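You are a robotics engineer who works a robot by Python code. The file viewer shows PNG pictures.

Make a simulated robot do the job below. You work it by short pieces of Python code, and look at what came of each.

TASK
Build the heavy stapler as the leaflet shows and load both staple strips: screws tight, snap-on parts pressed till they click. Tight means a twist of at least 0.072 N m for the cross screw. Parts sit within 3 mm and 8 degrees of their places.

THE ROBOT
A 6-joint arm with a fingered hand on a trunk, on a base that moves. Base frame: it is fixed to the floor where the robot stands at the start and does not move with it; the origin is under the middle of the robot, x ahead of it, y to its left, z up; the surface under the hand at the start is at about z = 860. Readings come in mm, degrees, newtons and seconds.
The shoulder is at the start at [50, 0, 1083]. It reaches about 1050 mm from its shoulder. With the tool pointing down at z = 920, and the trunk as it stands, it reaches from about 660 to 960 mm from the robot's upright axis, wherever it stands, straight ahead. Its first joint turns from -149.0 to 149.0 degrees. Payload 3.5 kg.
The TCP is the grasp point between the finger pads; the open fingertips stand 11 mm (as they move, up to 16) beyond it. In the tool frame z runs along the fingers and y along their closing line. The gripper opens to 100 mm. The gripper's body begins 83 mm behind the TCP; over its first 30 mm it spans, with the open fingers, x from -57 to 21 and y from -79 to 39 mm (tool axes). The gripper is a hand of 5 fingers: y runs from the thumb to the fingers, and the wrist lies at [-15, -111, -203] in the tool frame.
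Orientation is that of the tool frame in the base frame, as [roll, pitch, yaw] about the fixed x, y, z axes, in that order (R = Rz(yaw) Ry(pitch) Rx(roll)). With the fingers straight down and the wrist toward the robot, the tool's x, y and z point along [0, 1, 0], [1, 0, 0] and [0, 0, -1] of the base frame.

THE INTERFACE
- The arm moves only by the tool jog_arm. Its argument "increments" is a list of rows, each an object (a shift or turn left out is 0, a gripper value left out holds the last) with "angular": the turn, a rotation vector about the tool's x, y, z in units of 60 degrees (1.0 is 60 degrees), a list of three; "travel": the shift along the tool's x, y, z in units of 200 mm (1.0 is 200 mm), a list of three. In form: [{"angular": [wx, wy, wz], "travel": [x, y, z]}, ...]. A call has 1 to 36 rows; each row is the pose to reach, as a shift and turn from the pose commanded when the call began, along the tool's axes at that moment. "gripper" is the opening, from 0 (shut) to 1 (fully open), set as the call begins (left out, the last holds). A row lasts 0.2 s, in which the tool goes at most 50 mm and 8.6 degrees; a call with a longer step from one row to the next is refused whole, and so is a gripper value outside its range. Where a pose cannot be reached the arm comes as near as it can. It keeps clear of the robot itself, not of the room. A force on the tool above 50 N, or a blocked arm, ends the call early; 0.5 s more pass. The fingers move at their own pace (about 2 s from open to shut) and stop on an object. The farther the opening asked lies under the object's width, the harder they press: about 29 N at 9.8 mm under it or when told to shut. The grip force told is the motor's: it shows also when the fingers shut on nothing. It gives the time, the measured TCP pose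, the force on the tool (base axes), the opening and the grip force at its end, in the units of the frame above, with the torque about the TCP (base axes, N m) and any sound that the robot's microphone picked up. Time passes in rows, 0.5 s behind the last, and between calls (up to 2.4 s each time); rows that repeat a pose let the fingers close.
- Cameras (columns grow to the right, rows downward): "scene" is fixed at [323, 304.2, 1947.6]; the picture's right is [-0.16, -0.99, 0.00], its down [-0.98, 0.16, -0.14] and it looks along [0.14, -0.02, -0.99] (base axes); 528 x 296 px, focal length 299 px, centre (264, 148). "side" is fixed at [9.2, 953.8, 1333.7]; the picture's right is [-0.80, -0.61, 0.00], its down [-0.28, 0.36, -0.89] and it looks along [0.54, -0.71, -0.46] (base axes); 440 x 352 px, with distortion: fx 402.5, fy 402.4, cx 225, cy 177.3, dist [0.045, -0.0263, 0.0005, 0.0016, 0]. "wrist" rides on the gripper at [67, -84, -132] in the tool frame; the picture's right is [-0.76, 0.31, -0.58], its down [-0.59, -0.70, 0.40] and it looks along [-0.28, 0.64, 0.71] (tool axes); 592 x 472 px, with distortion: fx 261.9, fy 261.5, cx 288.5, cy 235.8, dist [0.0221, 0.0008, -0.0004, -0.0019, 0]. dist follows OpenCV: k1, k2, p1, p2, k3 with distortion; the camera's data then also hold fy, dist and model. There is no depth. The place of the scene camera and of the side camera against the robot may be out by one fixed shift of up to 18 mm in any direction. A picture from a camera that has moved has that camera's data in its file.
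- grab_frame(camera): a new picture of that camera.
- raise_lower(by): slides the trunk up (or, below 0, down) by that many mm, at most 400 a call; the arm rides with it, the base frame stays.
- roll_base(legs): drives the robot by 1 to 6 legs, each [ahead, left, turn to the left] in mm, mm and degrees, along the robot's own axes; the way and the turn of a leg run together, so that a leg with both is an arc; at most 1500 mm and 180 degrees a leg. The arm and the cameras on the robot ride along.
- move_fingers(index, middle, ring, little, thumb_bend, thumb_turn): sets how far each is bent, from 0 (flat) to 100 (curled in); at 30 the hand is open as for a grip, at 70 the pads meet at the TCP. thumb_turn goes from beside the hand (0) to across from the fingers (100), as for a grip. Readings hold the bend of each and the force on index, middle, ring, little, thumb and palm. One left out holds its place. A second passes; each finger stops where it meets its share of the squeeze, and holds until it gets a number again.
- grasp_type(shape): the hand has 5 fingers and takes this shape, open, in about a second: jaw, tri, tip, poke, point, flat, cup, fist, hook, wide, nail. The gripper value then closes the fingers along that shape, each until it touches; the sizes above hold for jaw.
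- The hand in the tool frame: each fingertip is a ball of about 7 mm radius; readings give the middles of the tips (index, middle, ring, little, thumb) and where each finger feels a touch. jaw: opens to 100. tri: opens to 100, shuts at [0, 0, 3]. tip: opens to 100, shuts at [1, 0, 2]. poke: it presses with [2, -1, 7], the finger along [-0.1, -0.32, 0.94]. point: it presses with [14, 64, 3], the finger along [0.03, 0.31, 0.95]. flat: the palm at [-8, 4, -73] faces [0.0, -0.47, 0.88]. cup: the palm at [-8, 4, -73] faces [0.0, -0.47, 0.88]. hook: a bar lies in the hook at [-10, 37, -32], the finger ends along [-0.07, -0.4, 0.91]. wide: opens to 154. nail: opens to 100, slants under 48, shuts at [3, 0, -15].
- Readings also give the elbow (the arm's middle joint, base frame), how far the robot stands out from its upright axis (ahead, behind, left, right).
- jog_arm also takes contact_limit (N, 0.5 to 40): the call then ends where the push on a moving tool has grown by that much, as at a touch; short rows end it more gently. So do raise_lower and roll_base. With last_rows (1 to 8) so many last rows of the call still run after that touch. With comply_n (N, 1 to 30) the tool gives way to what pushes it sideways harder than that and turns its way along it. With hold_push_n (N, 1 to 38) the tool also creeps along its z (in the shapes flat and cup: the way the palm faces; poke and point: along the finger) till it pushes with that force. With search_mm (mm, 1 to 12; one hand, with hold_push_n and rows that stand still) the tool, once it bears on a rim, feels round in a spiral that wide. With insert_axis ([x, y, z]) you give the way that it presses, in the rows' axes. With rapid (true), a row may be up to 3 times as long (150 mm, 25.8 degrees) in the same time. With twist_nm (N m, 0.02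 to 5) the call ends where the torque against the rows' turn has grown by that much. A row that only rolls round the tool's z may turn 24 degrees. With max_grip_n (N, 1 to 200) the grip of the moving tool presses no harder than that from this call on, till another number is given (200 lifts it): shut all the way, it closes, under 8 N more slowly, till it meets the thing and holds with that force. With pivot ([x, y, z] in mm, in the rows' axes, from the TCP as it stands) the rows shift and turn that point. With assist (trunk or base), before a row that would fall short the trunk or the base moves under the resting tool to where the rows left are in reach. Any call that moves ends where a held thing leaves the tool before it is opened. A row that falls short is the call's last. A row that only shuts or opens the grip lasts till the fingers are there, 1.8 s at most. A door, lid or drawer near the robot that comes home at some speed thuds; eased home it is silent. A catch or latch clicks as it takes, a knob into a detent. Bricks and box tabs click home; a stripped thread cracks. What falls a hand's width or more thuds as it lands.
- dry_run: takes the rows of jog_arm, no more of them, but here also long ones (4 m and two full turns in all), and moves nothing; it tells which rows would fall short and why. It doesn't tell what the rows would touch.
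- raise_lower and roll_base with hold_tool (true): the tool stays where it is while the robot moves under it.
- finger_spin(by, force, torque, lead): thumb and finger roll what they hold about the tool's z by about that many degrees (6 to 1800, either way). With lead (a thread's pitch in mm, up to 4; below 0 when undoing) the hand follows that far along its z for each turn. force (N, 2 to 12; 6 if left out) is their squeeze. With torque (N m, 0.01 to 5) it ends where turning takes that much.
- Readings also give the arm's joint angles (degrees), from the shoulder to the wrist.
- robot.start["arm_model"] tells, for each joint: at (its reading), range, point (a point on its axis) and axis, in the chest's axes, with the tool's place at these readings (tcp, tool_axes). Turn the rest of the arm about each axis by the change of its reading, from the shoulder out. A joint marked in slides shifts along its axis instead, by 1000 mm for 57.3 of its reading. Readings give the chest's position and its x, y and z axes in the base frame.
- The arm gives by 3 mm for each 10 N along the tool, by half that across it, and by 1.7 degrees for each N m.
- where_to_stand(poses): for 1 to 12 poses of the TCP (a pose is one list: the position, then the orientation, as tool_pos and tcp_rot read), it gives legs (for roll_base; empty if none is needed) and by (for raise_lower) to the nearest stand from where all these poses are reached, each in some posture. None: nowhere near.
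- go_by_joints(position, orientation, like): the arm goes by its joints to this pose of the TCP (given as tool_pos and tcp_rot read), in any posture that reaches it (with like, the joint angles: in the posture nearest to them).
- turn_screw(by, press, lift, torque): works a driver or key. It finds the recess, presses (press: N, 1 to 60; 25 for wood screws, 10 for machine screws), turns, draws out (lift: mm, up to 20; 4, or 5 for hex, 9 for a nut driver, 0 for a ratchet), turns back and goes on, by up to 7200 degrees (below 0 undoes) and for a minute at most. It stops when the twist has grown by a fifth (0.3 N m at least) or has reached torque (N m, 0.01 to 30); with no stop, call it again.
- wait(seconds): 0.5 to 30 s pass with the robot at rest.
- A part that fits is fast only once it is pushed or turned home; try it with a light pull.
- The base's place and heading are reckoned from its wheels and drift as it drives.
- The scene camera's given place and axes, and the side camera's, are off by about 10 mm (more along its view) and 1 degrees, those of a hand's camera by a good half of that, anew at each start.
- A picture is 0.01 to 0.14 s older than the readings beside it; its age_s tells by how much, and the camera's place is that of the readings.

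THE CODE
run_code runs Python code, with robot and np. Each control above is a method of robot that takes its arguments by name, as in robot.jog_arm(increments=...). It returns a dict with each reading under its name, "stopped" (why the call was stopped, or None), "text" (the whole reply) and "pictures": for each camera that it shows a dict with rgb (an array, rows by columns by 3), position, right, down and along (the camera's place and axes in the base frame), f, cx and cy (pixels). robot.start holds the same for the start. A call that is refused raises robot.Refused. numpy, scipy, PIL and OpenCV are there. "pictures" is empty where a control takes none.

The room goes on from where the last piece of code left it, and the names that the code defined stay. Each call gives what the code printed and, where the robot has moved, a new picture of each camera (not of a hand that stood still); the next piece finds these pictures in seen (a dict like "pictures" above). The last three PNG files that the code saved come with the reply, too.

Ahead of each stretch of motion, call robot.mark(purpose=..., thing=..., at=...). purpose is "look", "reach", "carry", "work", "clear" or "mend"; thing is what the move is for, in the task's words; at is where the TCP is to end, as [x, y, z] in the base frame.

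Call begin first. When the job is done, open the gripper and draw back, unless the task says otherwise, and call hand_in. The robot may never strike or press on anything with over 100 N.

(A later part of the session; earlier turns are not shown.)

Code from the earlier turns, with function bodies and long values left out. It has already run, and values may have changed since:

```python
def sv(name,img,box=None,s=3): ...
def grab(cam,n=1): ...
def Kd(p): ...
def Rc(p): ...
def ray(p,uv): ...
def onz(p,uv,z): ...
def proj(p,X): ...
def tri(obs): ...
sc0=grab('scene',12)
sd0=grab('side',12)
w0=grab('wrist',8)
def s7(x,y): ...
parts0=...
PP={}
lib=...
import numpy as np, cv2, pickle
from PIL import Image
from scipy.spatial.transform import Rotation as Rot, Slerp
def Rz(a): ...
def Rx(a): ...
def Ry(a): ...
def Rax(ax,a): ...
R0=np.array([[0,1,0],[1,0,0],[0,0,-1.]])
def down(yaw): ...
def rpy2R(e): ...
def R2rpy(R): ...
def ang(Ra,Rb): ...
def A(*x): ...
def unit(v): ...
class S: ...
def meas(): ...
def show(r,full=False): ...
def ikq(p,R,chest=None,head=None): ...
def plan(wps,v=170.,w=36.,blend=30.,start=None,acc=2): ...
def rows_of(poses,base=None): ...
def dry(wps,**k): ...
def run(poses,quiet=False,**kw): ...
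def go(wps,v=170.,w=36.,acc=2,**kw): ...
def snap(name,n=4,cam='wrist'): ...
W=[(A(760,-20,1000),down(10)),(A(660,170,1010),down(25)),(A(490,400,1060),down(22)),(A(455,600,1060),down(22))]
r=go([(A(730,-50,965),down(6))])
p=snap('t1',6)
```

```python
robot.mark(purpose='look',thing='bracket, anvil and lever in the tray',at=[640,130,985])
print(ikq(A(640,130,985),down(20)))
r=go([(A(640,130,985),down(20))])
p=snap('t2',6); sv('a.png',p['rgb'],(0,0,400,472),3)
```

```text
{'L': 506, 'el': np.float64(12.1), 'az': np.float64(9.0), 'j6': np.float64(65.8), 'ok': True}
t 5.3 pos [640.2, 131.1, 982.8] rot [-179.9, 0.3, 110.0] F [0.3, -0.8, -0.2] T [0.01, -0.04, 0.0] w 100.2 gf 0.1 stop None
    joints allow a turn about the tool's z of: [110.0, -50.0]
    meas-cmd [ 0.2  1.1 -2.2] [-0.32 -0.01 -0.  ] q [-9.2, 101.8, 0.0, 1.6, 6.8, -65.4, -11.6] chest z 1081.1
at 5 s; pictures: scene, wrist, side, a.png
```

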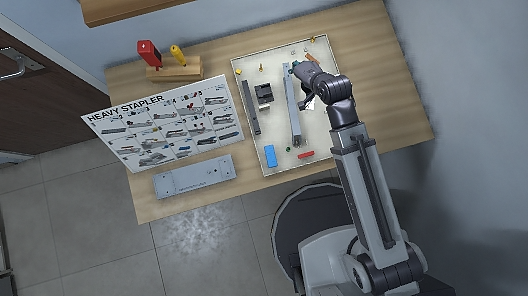

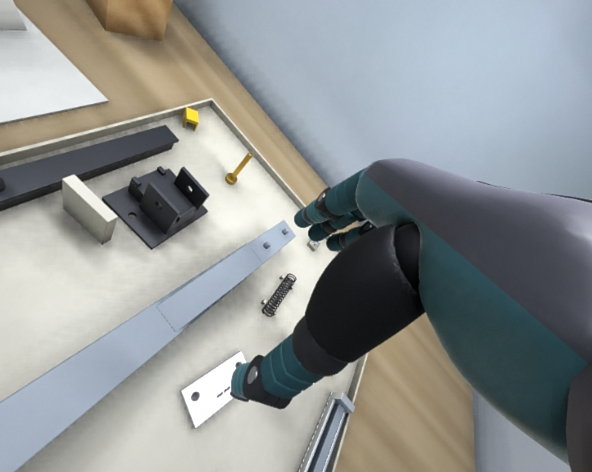

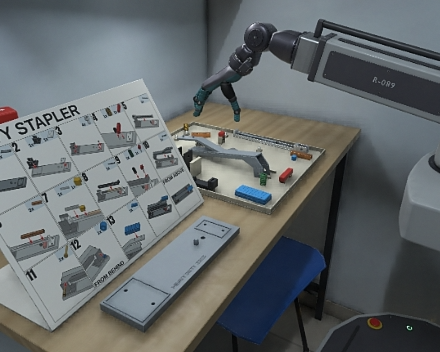

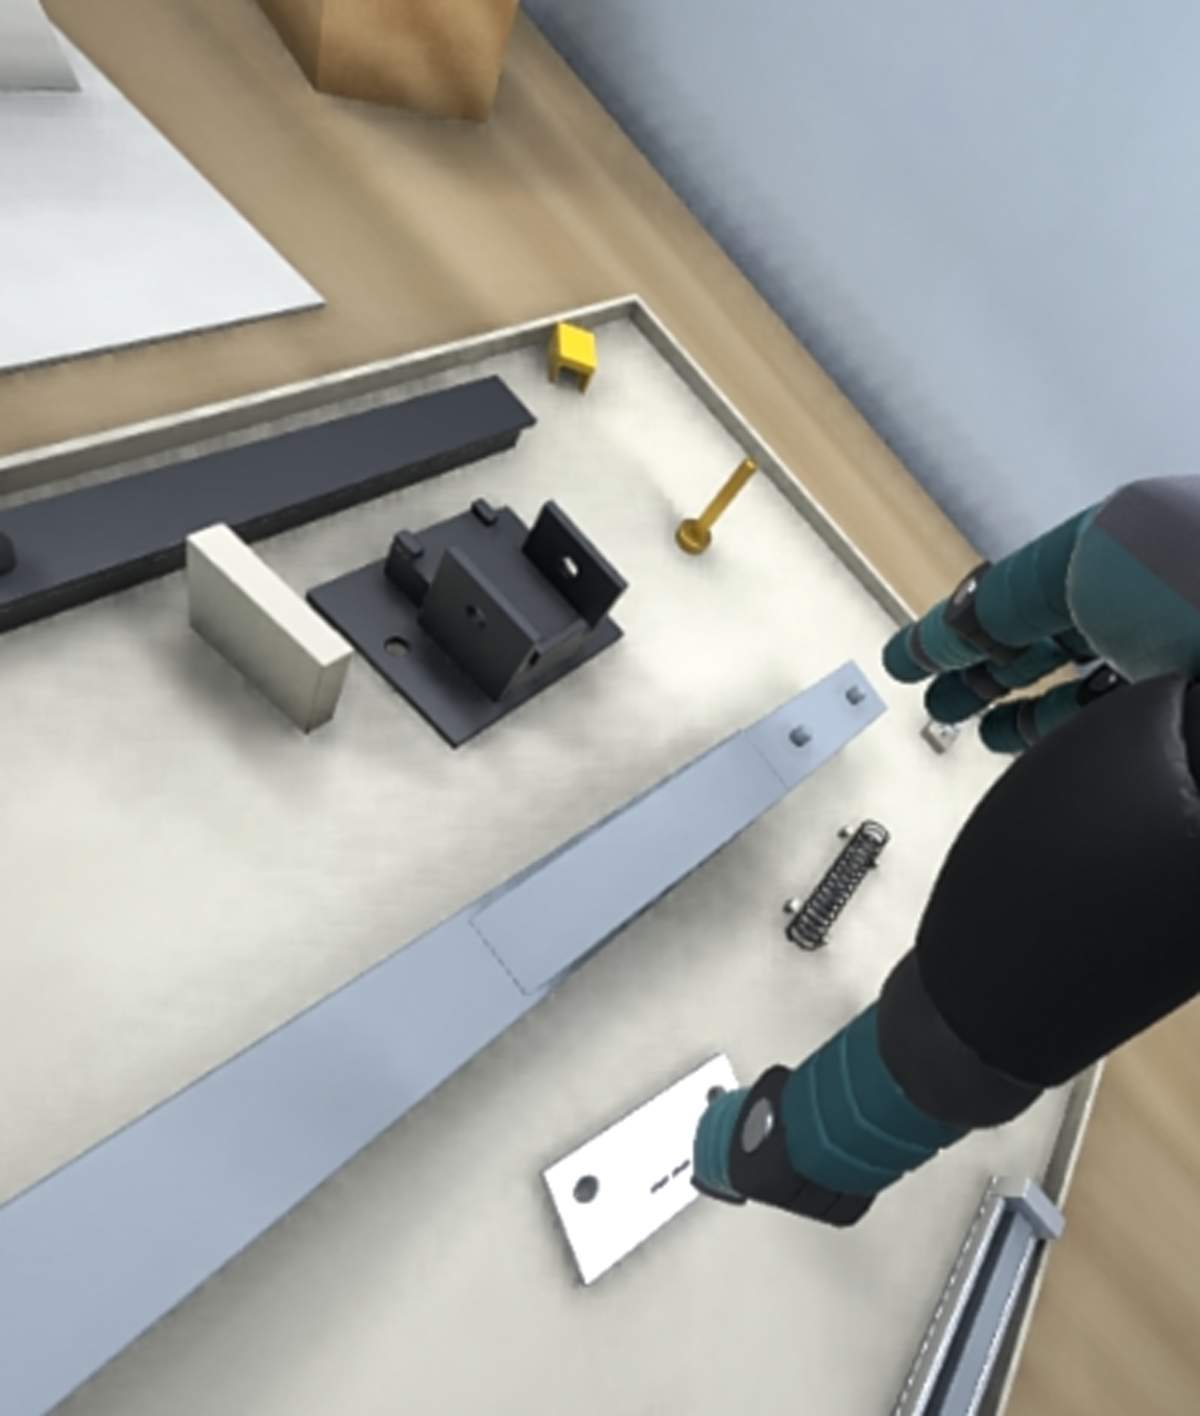

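```python
robot.mark(purpose='look',thing='leaflet',at=[503,345,1010])
W=[(A(565,262,1030),down(12)),(A(503,345,1010),down(8))]
print([ikq(*w) for w in W])
r=go(W)
p=snap('l1',8)
def rect(p,O,ex,ey,w,h,s):
    gx,gy=np.meshgrid(np.arange(int(w*s))/s,np.arange(int(h*s))/s)
    X=O+gx[...,None]*ex+gy[...,None]*ey
    Y=(X-np.array(p['position']))@Rc(p); K,d=Kd(p)
    z=np.maximum(Y[...,2],1e-3); x=Y[...,0]/z; y=Y[...,1]/z; r2=x*x+y*y; k=1+d[0]*r2+d[1]*r2*r2
    u=K[0,0]*(x*k+2*d[2]*x*y+d[3]*(r2+2*x*x))+K[0,2]; v=K[1,1]*(y*k+d[2]*(r2+2*y*y)+2*d[3]*x*y)+K[1,2]
    return cv2.remap(p['rgb'],u.astype(np.float32),v.astype(np.float32),cv2.INTER_CUBIC)
LBL=A(463,765,860);LBR=A(523,350,860);LTR=A(670,368,1122)
lex=unit(LBR-LBL); ley=LBR-LTR; ley=unit(ley-ley@lex*lex); LO=LBL-ley*300
Image.fromarray(rect(p,LO+lex*150+ley*20,lex,ley,290,300,5)).save('a.png')
```

```text
[{'L': 490, 'el': np.float64(18.1), 'az': np.float64(28.6), 'j6': np.float64(72.5), 'ok': True}, {'L': 484, 'el': np.float64(15.8), 'az': np.float64(42.3), 'j6': np.float64(74.9), 'ok': True}]
t 8.2 pos [503.2, 347.3, 1008.5] rot [-179.9, 0.1, 97.8] F [0.0, 0.1, -0.6] T [0.02, -0.02, 0.01] w 100.2 gf 0.1 stop None
    joints allow a turn about the tool's z of: [70.0, 0.0]
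    meas-cmd [ 0.2  2.3 -1.5] [-0.11  0.09 -0.2 ] q [-42.3, 105.4, 0.0, 0.3, -20.6, -74.7, 34.5] chest z 1081.1
at 8 s; pictures: scene, wrist, side, a.png
```

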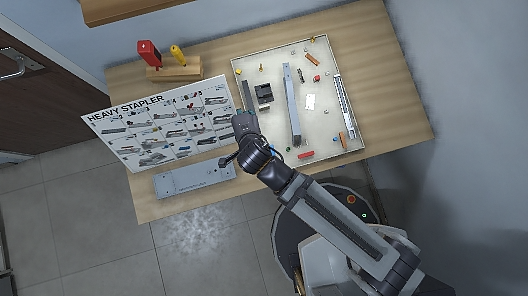

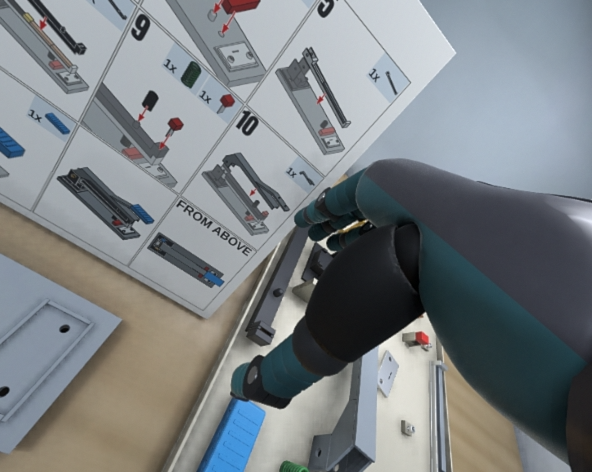

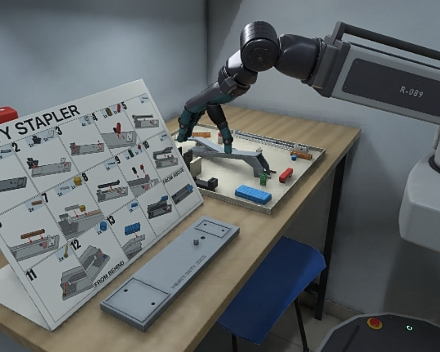

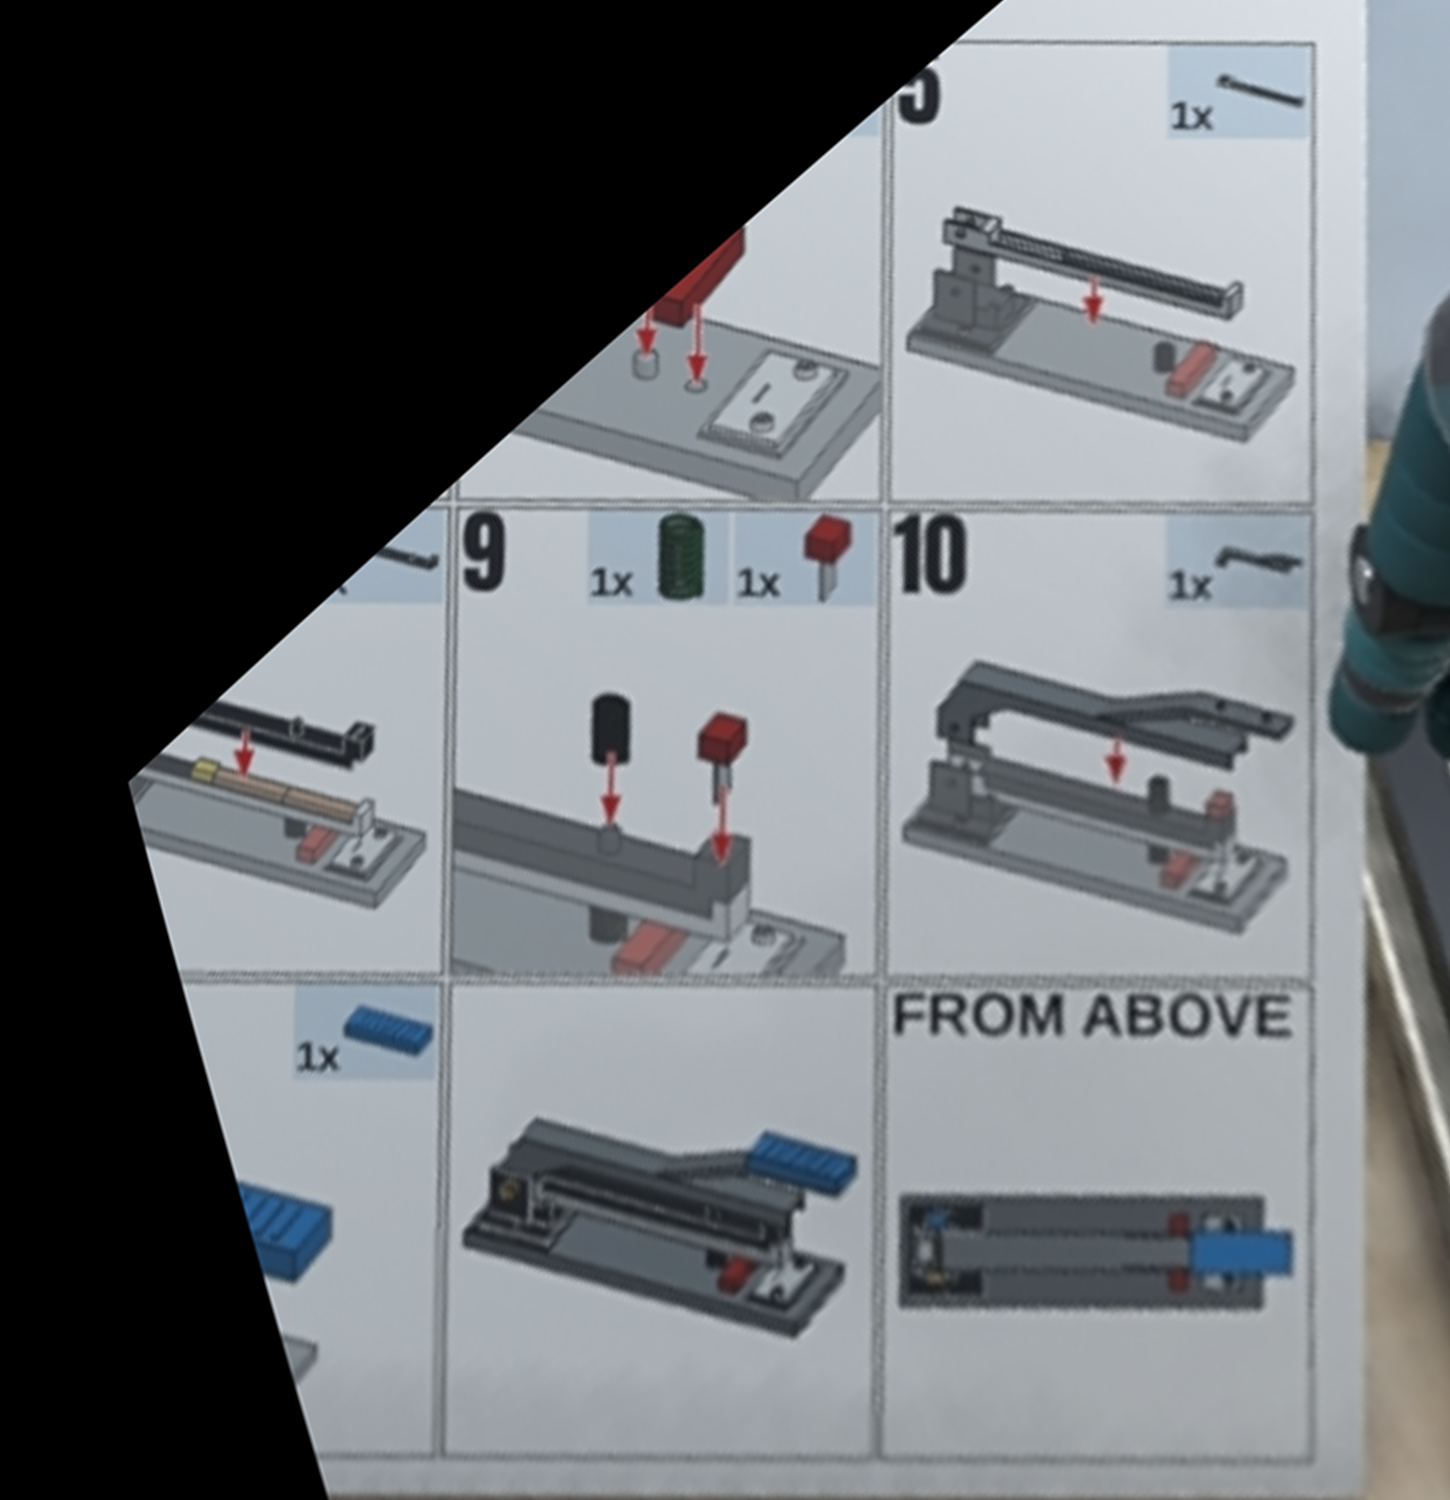

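```python
robot.mark(purpose='look',thing='leaflet',at=[497,490,1030])
r=go([(A(497,490,1030),down(14))])
p=snap('l2',8)
Image.fromarray(rect(p,LO+lex*70+ley*20,lex,ley,290,300,5)).save('a.png')
```

```text
t 10.0 pos [497.9, 491.1, 1029.2] rot [-180.0, 0.1, 103.6] F [-0.1, -0.1, 0.1] T [0.0, -0.01, -0.01] w 100.2 gf 0.1 stop None
    joints allow a turn about the tool's z of: [70.0, -90.0]
    meas-cmd [ 0.9  1.1 -0.8] [-0.1  -0.02 -0.4 ] q [-52.5, 104.8, 0.0, 6.0, -22.8, -75.5, 38.7] chest z 1083.1
at 10 s; pictures: scene, wrist, side, a.png
```

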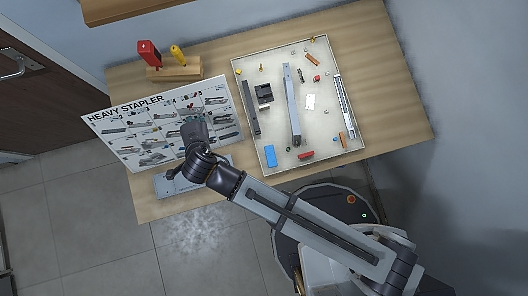

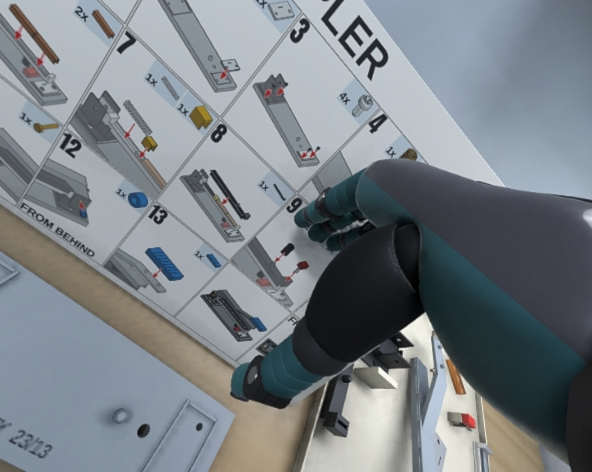

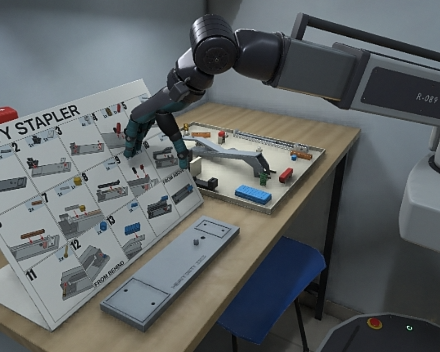

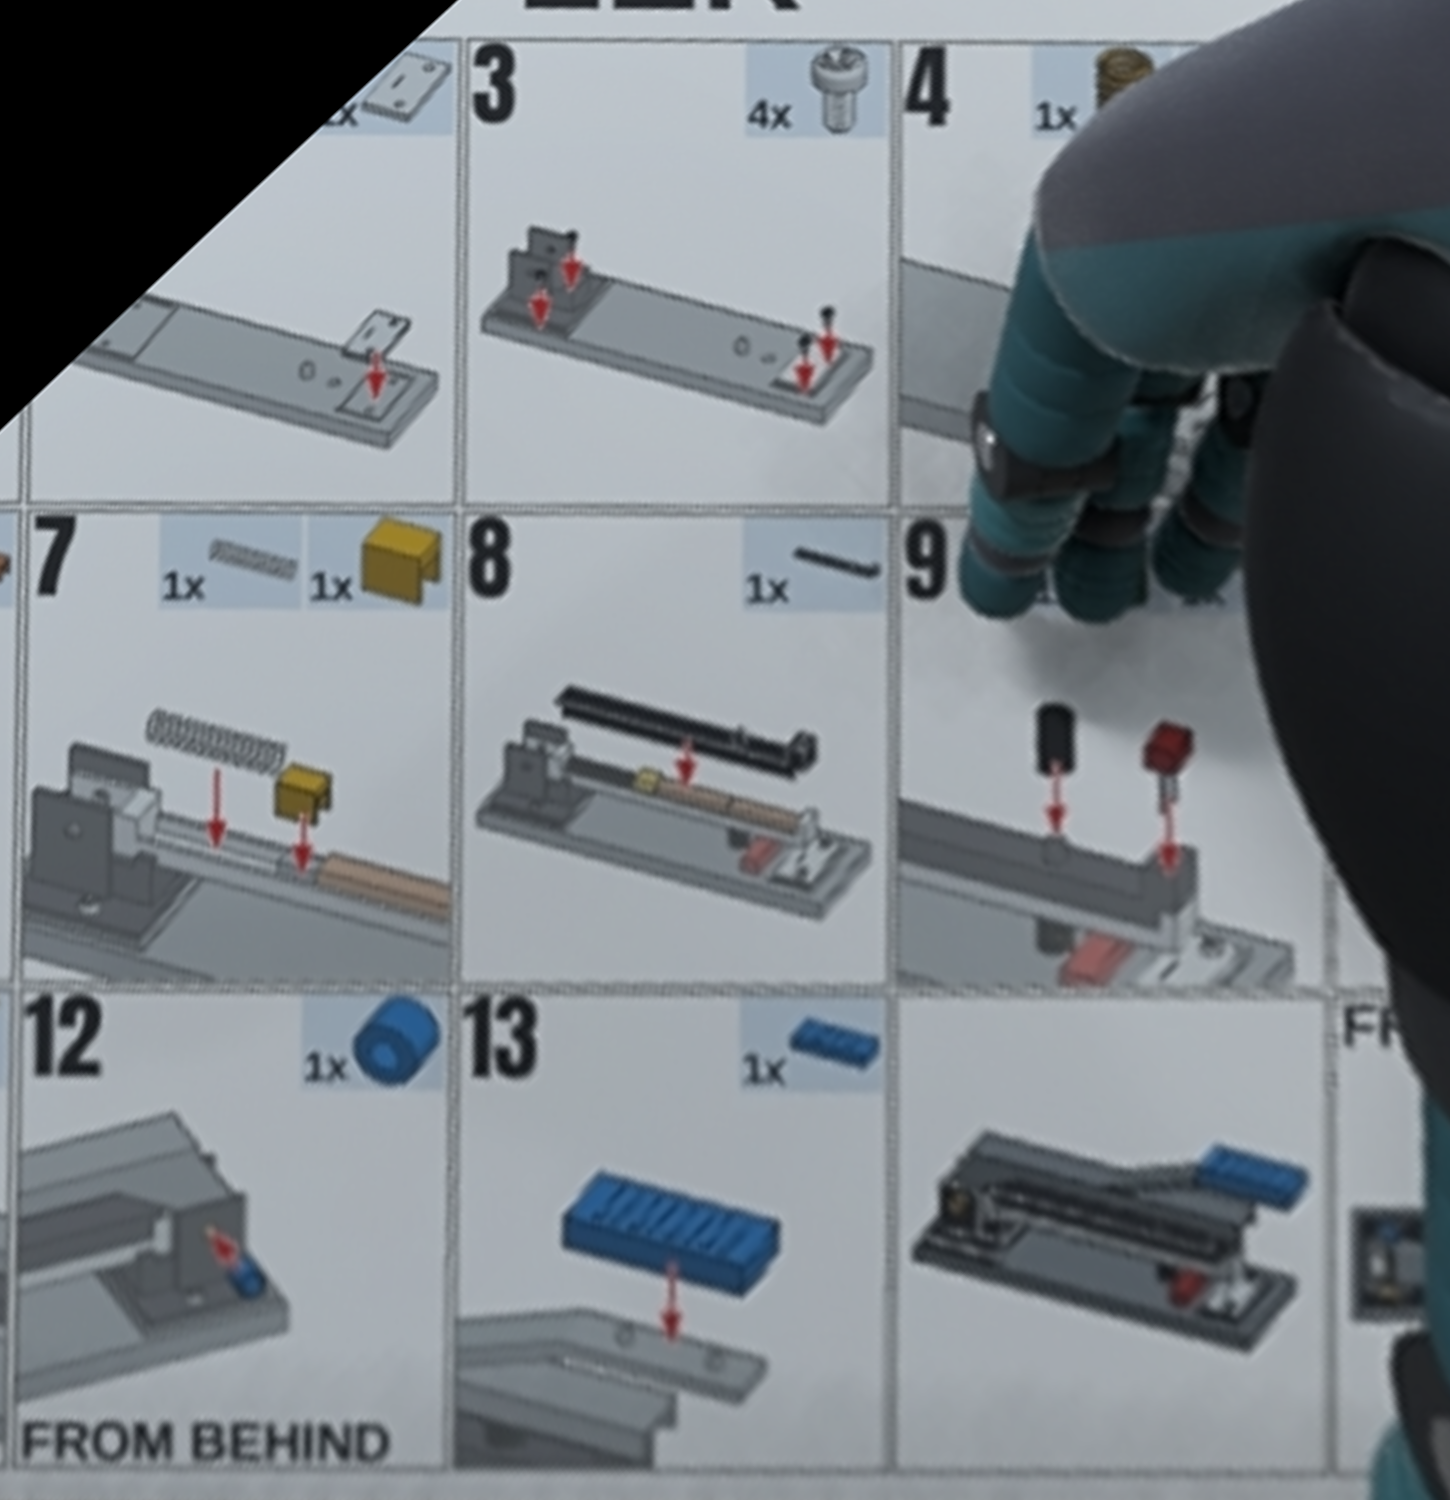

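```python
robot.mark(purpose='look',thing='leaflet and base plate',at=[462,610,1005])
r=go([(A(462,610,1005),down(8))])
p=snap('l3',8)
Image.fromarray(rect(p,LO-lex*10+ley*20,lex,ley,240,300,5)).save('a.png')
Image.fromarray(rect(S.views['l2'],LO-lex*10+ley*110,lex,ley,190,200,7)).save('b.png')
```

```text
t 11.5 pos [463.4, 610.7, 1005.5] rot [-180.0, 0.3, 98.0] F [0.0, 0.9, 0.0] T [0.0, 0.05, 0.04] w 100.2 gf 0.1 stop None
    joints allow a turn about the tool's z of: [60.0, -110.0]
    meas-cmd [1.4 0.7 0.5] [-0.3  -0.04 -0.  ] q [-62.2, 100.8, 0.0, 10.8, -29.9, -78.9, 54.2] chest z 1083.1
at 11 s; pictures: scene, wrist, side, a.png, b.png
```

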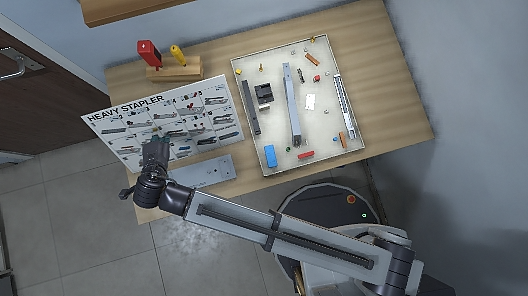

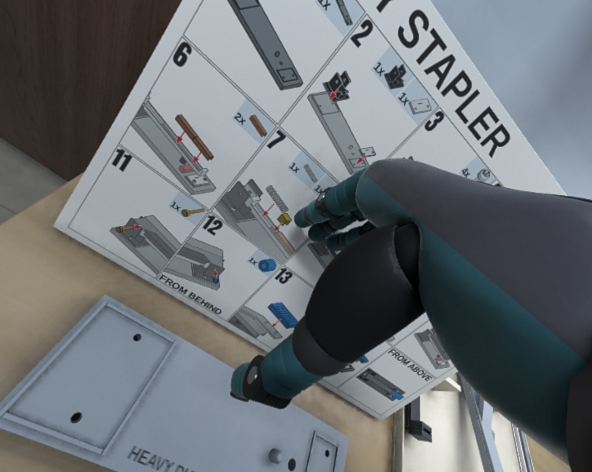

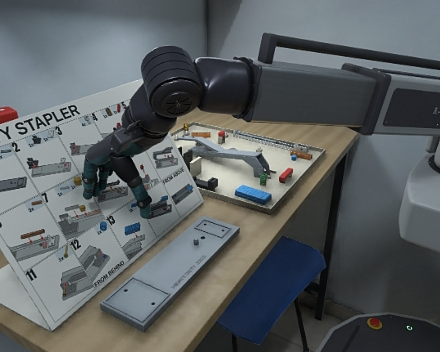

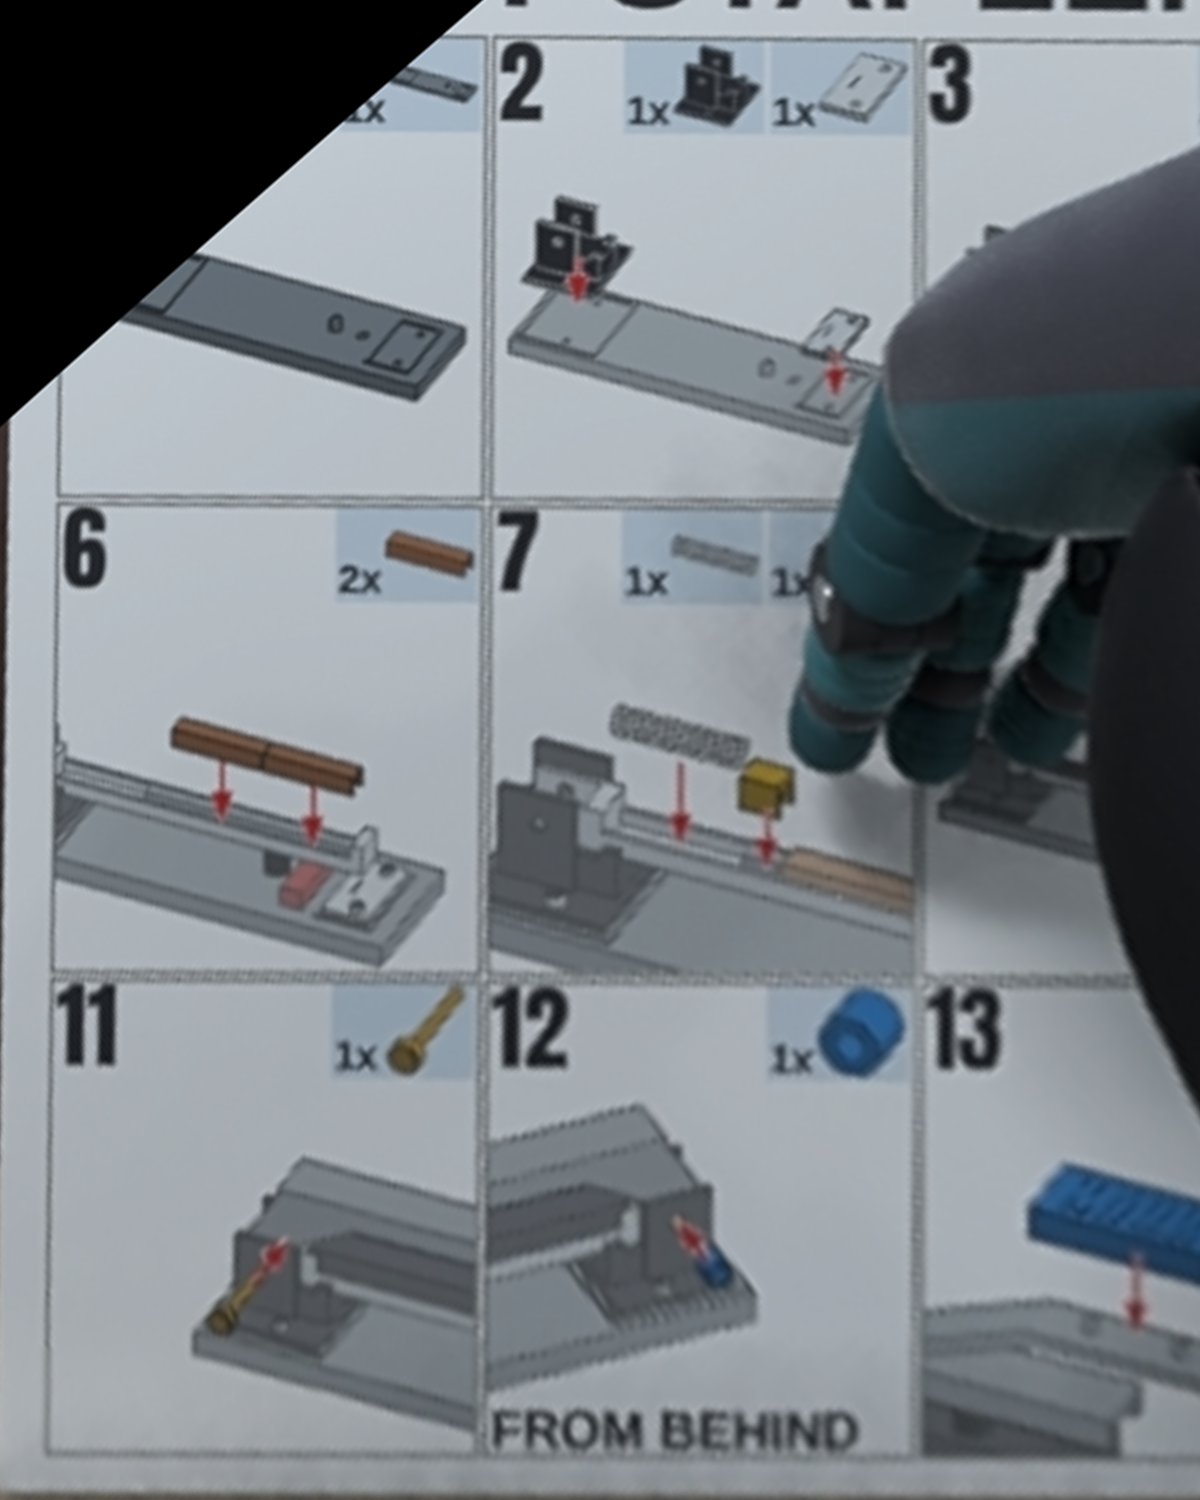

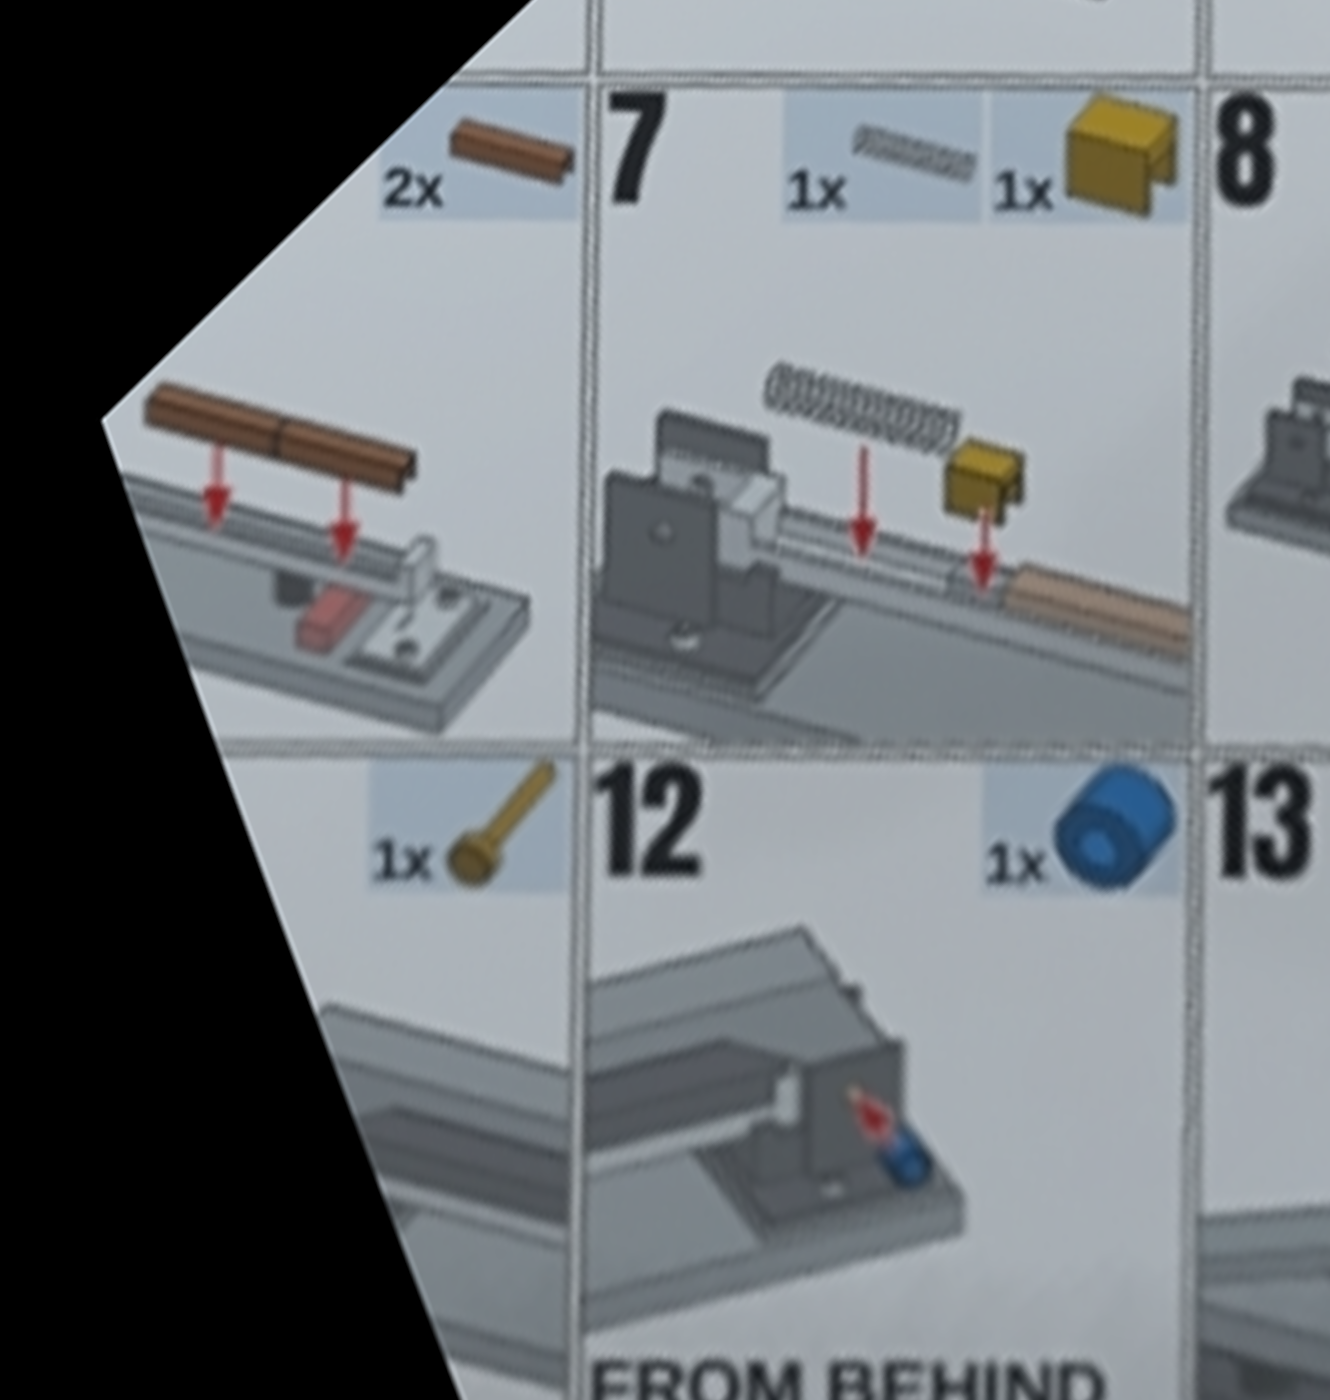

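```python
w0['tp'],w0['tR']=A(*robot.start['tool_pos']),rpy2R(robot.start['tcp_rot']); w0['cp'],w0['cR']=w0['tp'],w0['tR']; S.views['w0']=w0
Rs=[];ts=[]
for n,p in S.views.items():
    t=p['tR'].T@(p['position']-p['tp']); R=p['tR'].T@Rc(p); Rs.append(R);ts.append(t); print(n,t,np.round(R.T.ravel(),4))
def crop(name,p,box,s=6,pts=None,grid=10,gam=1.0,lines=None):
    x0,y0,x1,y1=[int(round(b)) for b in box]; img=p['f32'] if 'f32' in p else p['rgb'].astype(np.float32)
    M=np.array([[s,0,-x0*s],[0,s,-y0*s]],float)
    im=cv2.warpAffine(img,M,(int((x1-x0)*s),int((y1-y0)*s)),flags=cv2.INTER_CUBIC)
    im=(255*np.clip(im/255,0,1)**gam).astype(np.uint8).copy()
    if grid:
        for x in range(-(-x0//grid)*grid,x1,grid):
            cv2.line(im,(int((x-x0)*s),0),(int((x-x0)*s),8),(255,0,0),1); cv2.putText(im,str(x),(int((x-x0)*s)-12,22),0,0.4,(255,0,0),1)
        for y in range(-(-y0//grid)*grid,y1,grid):
            cv2.line(im,(0,int((y-y0)*s)),(8,int((y-y0)*s)),(255,0,0),1); cv2.putText(im,str(y),(10,int((y-y0)*s)+4),0,0.4,(255,0,0),1)
    if lines is not None:
        for L in lines:
            col=(0,255,0)
            if isinstance(L,tuple): L,col=L
            q=np.round((np.array(L).reshape(-1,2)-[x0,y0])*s*16).astype(np.int32); cv2.polylines(im,[q],False,col,1,cv2.LINE_AA,4)
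    if pts is not None:
        for q in np.array(pts).reshape(-1,2):
            c=(int(round((q[0]-x0)*s)),int(round((q[1]-y0)*s))); cv2.drawMarker(im,c,(255,0,255),cv2.MARKER_CROSS,9,1)
    if name: Image.fromarray(im).save(name)
    return im
crop('a.png',S.views['l3'],(0,280,360,472),4,grid=20)
crop('b.png',S.views['l2'],(0,240,260,472),5,grid=20)
crop('c.png',S.views['l1'],(0,240,260,472),5,grid=20)
```

```text
t1 [  64.96  -83.1  -131.89] [-0.76  0.3  -0.57 -0.59 -0.7   0.4  -0.28  0.64  0.71]
t2 [  66.28  -84.51 -131.5 ] [-0.76  0.31 -0.58 -0.59 -0.7   0.4  -0.28  0.64  0.71]
l1 [  65.15  -83.32 -131.17] [-0.76  0.31 -0.58 -0.59 -0.7   0.4  -0.28  0.64  0.71]
l2 [  66.74  -85.04 -132.32] [-0.76  0.31 -0.58 -0.59 -0.7   0.4  -0.28  0.64  0.71]
l3 [  66.53  -83.76 -130.35] [-0.76  0.31 -0.58 -0.59 -0.7   0.4  -0.28  0.64  0.71]
w0 [  67.    -82.87 -131.74] [-0.76  0.31 -0.58 -0.59 -0.7   0.4  -0.28  0.64  0.71]
at 11 s; pictures: a.png, b.png, c.png
```

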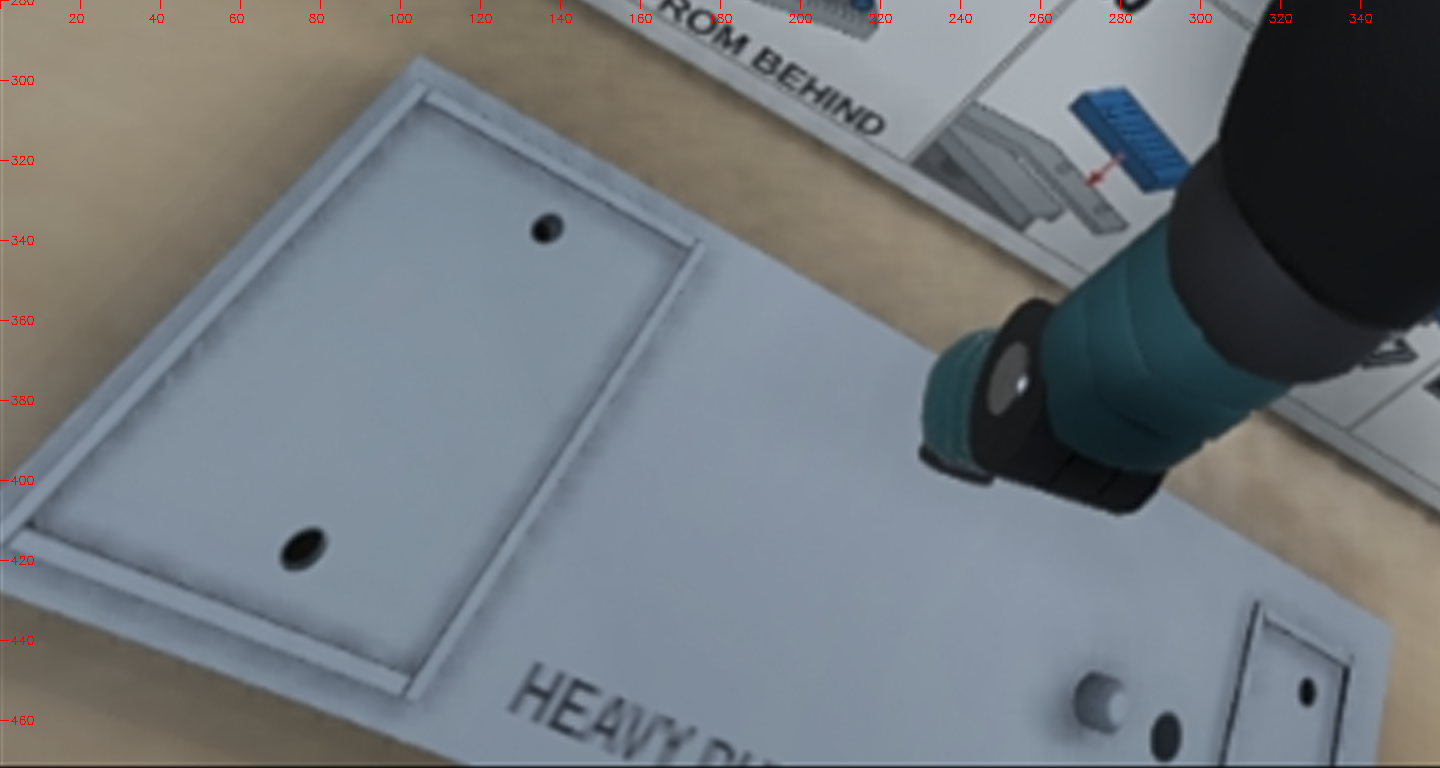

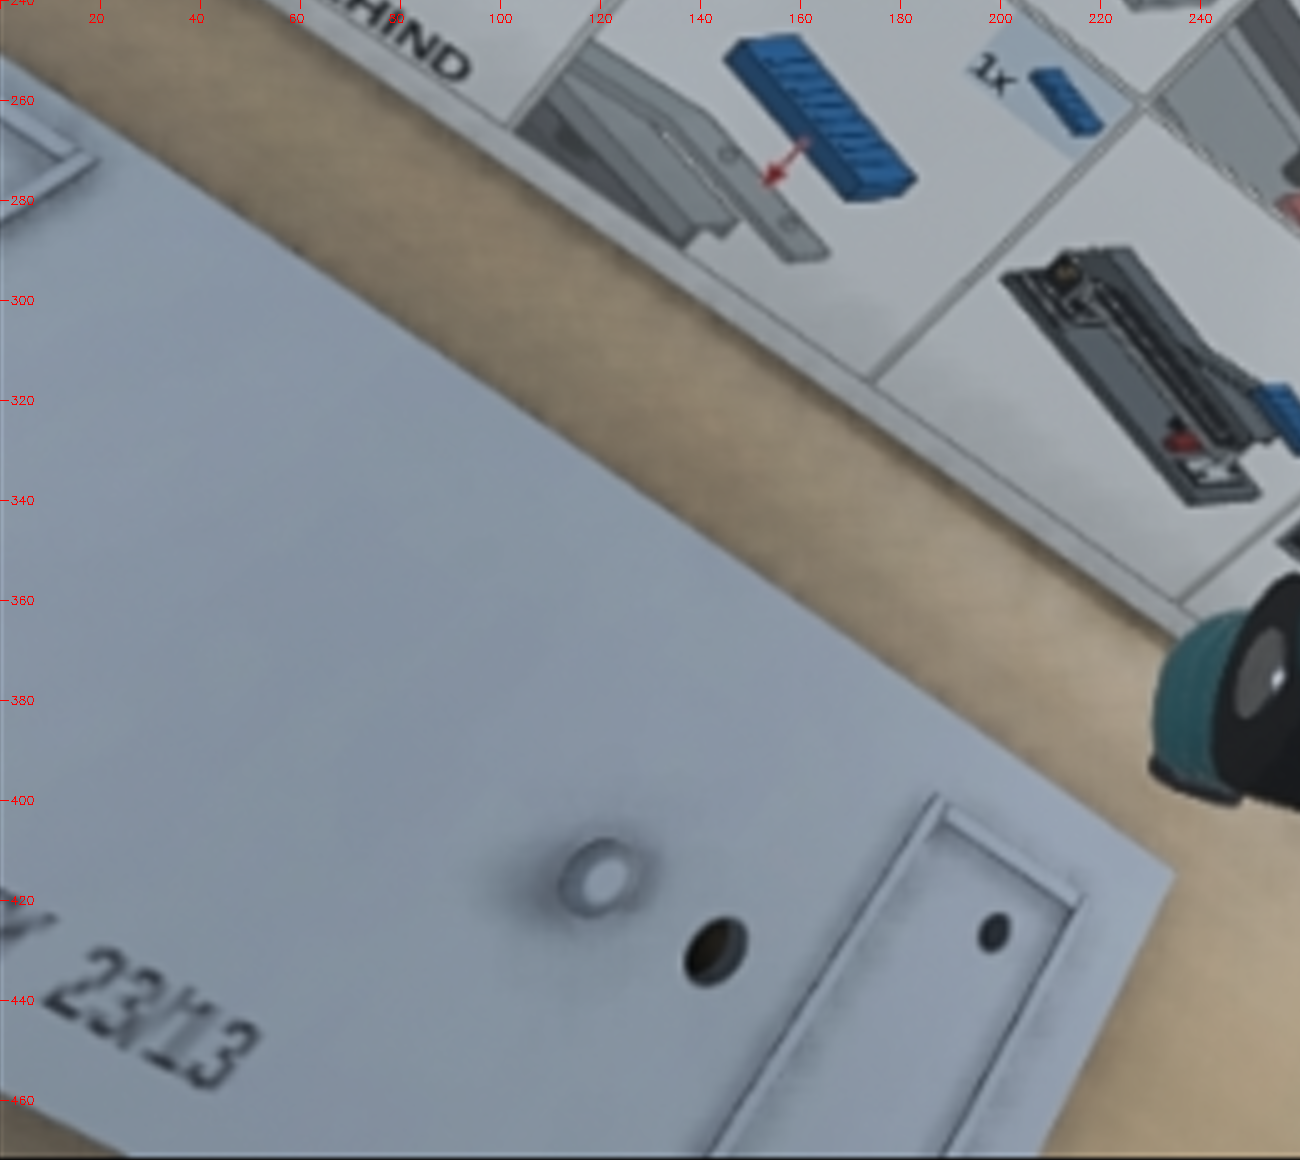

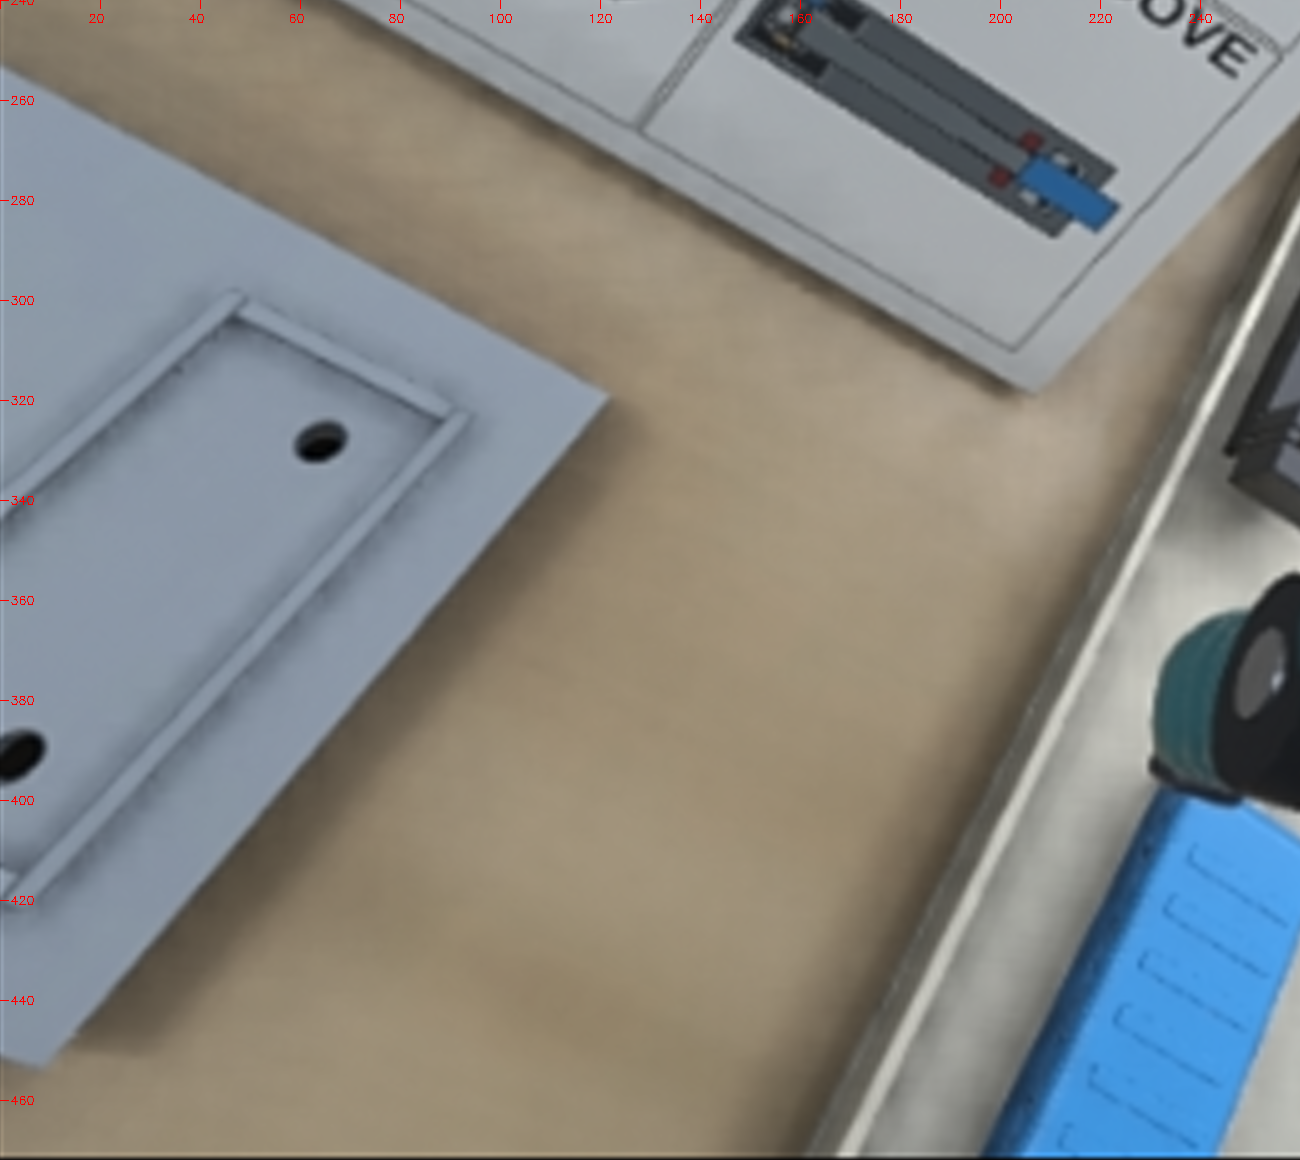

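```python
def orth(M):
    U,_,Vt=np.linalg.svd(M); return U@Vt
Rm=Rot.from_matrix([orth(R) for R in Rs]).mean().as_matrix(); tm=np.mean(ts,0); print(tm,Rm.T)
for n,p in S.views.items():
    R=orth(Rc(p))@Rm.T; t=p['position']-R@tm
    print(n,'cam-cmd',t-p['cp'],np.degrees(Rot.from_matrix(R@p['cR'].T).as_rotvec()),' cam-meas',t-p['tp'],np.degrees(Rot.from_matrix(R@p['tR'].T).as_rotvec()))
r=robot.grab_frame(camera='wrist'); print(r.keys()); print(r['text'])
for i in range(3):
    r=robot.grab_frame(camera='wrist'); print(r['pictures']['wrist']['position'],r['pictures']['wrist']['right']*1000)
print(seen['wrist']['position'])
```

```text
[  66.11  -83.77 -131.5 ] [[-0.76  0.31 -0.58]
 [-0.59 -0.7   0.4 ]
 [-0.28  0.64  0.71]]
t1 cam-cmd [ 0.66  0.71 -2.92] [-0.1   0.27 -0.23]  cam-meas [ 0.66 -0.99  0.28] [ 0.13 -0.01 -0.13]
t2 cam-cmd [-0.54  0.93 -2.16] [-0.33 -0.02 -0.03]  cam-meas [-0.74 -0.17  0.04] [-0.01 -0.02 -0.03]
l1 cam-cmd [ 0.5   1.39 -2.  ] [-0.13  0.2  -0.2 ]  cam-meas [ 0.3  -0.91 -0.5 ] [-0.01  0.12  0.  ]
l2 cam-cmd [-0.18  1.73  0.14] [-0.06 -0.11 -0.27]  cam-meas [-1.08  0.63  0.94] [ 0.04 -0.09  0.13]
l3 cam-cmd [ 1.31  1.08 -0.66] [-0.32 -0.02  0.02]  cam-meas [-0.09  0.38 -1.16] [-0.03  0.02  0.01]
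w0 cam-cmd [0.97 0.66 0.41] [-0.11 -0.03  0.01]  cam-meas [0.97 0.66 0.41] [-0.11 -0.03  0.01]
dict_keys(['stopped', 'text', 'taken', 'pictures'])
taken
[ 371.1  665.6 1135.5] [ 408.8 -704.3  580.6]
[ 371.1  665.6 1135.5] [ 408.8 -704.3  580.6]
[ 371.1  665.6 1135.5] [ 408.8 -704.3  580.6]
[ 371.1  665.6 1135.5]
at 11 s; pictures: none, as the robot has not moved
```

```python
crop('a.png',S.views['t1'],(0,60,290,380),4.5,grid=20)
crop('b.png',S.views['t2'],(40,80,330,300),5,grid=20,gam=0.7)
crop('c.png',S.views['w0'],(0,60,170,220),7,grid=20)
```

```text
at 11 s; pictures: a.png, b.png, c.png
```

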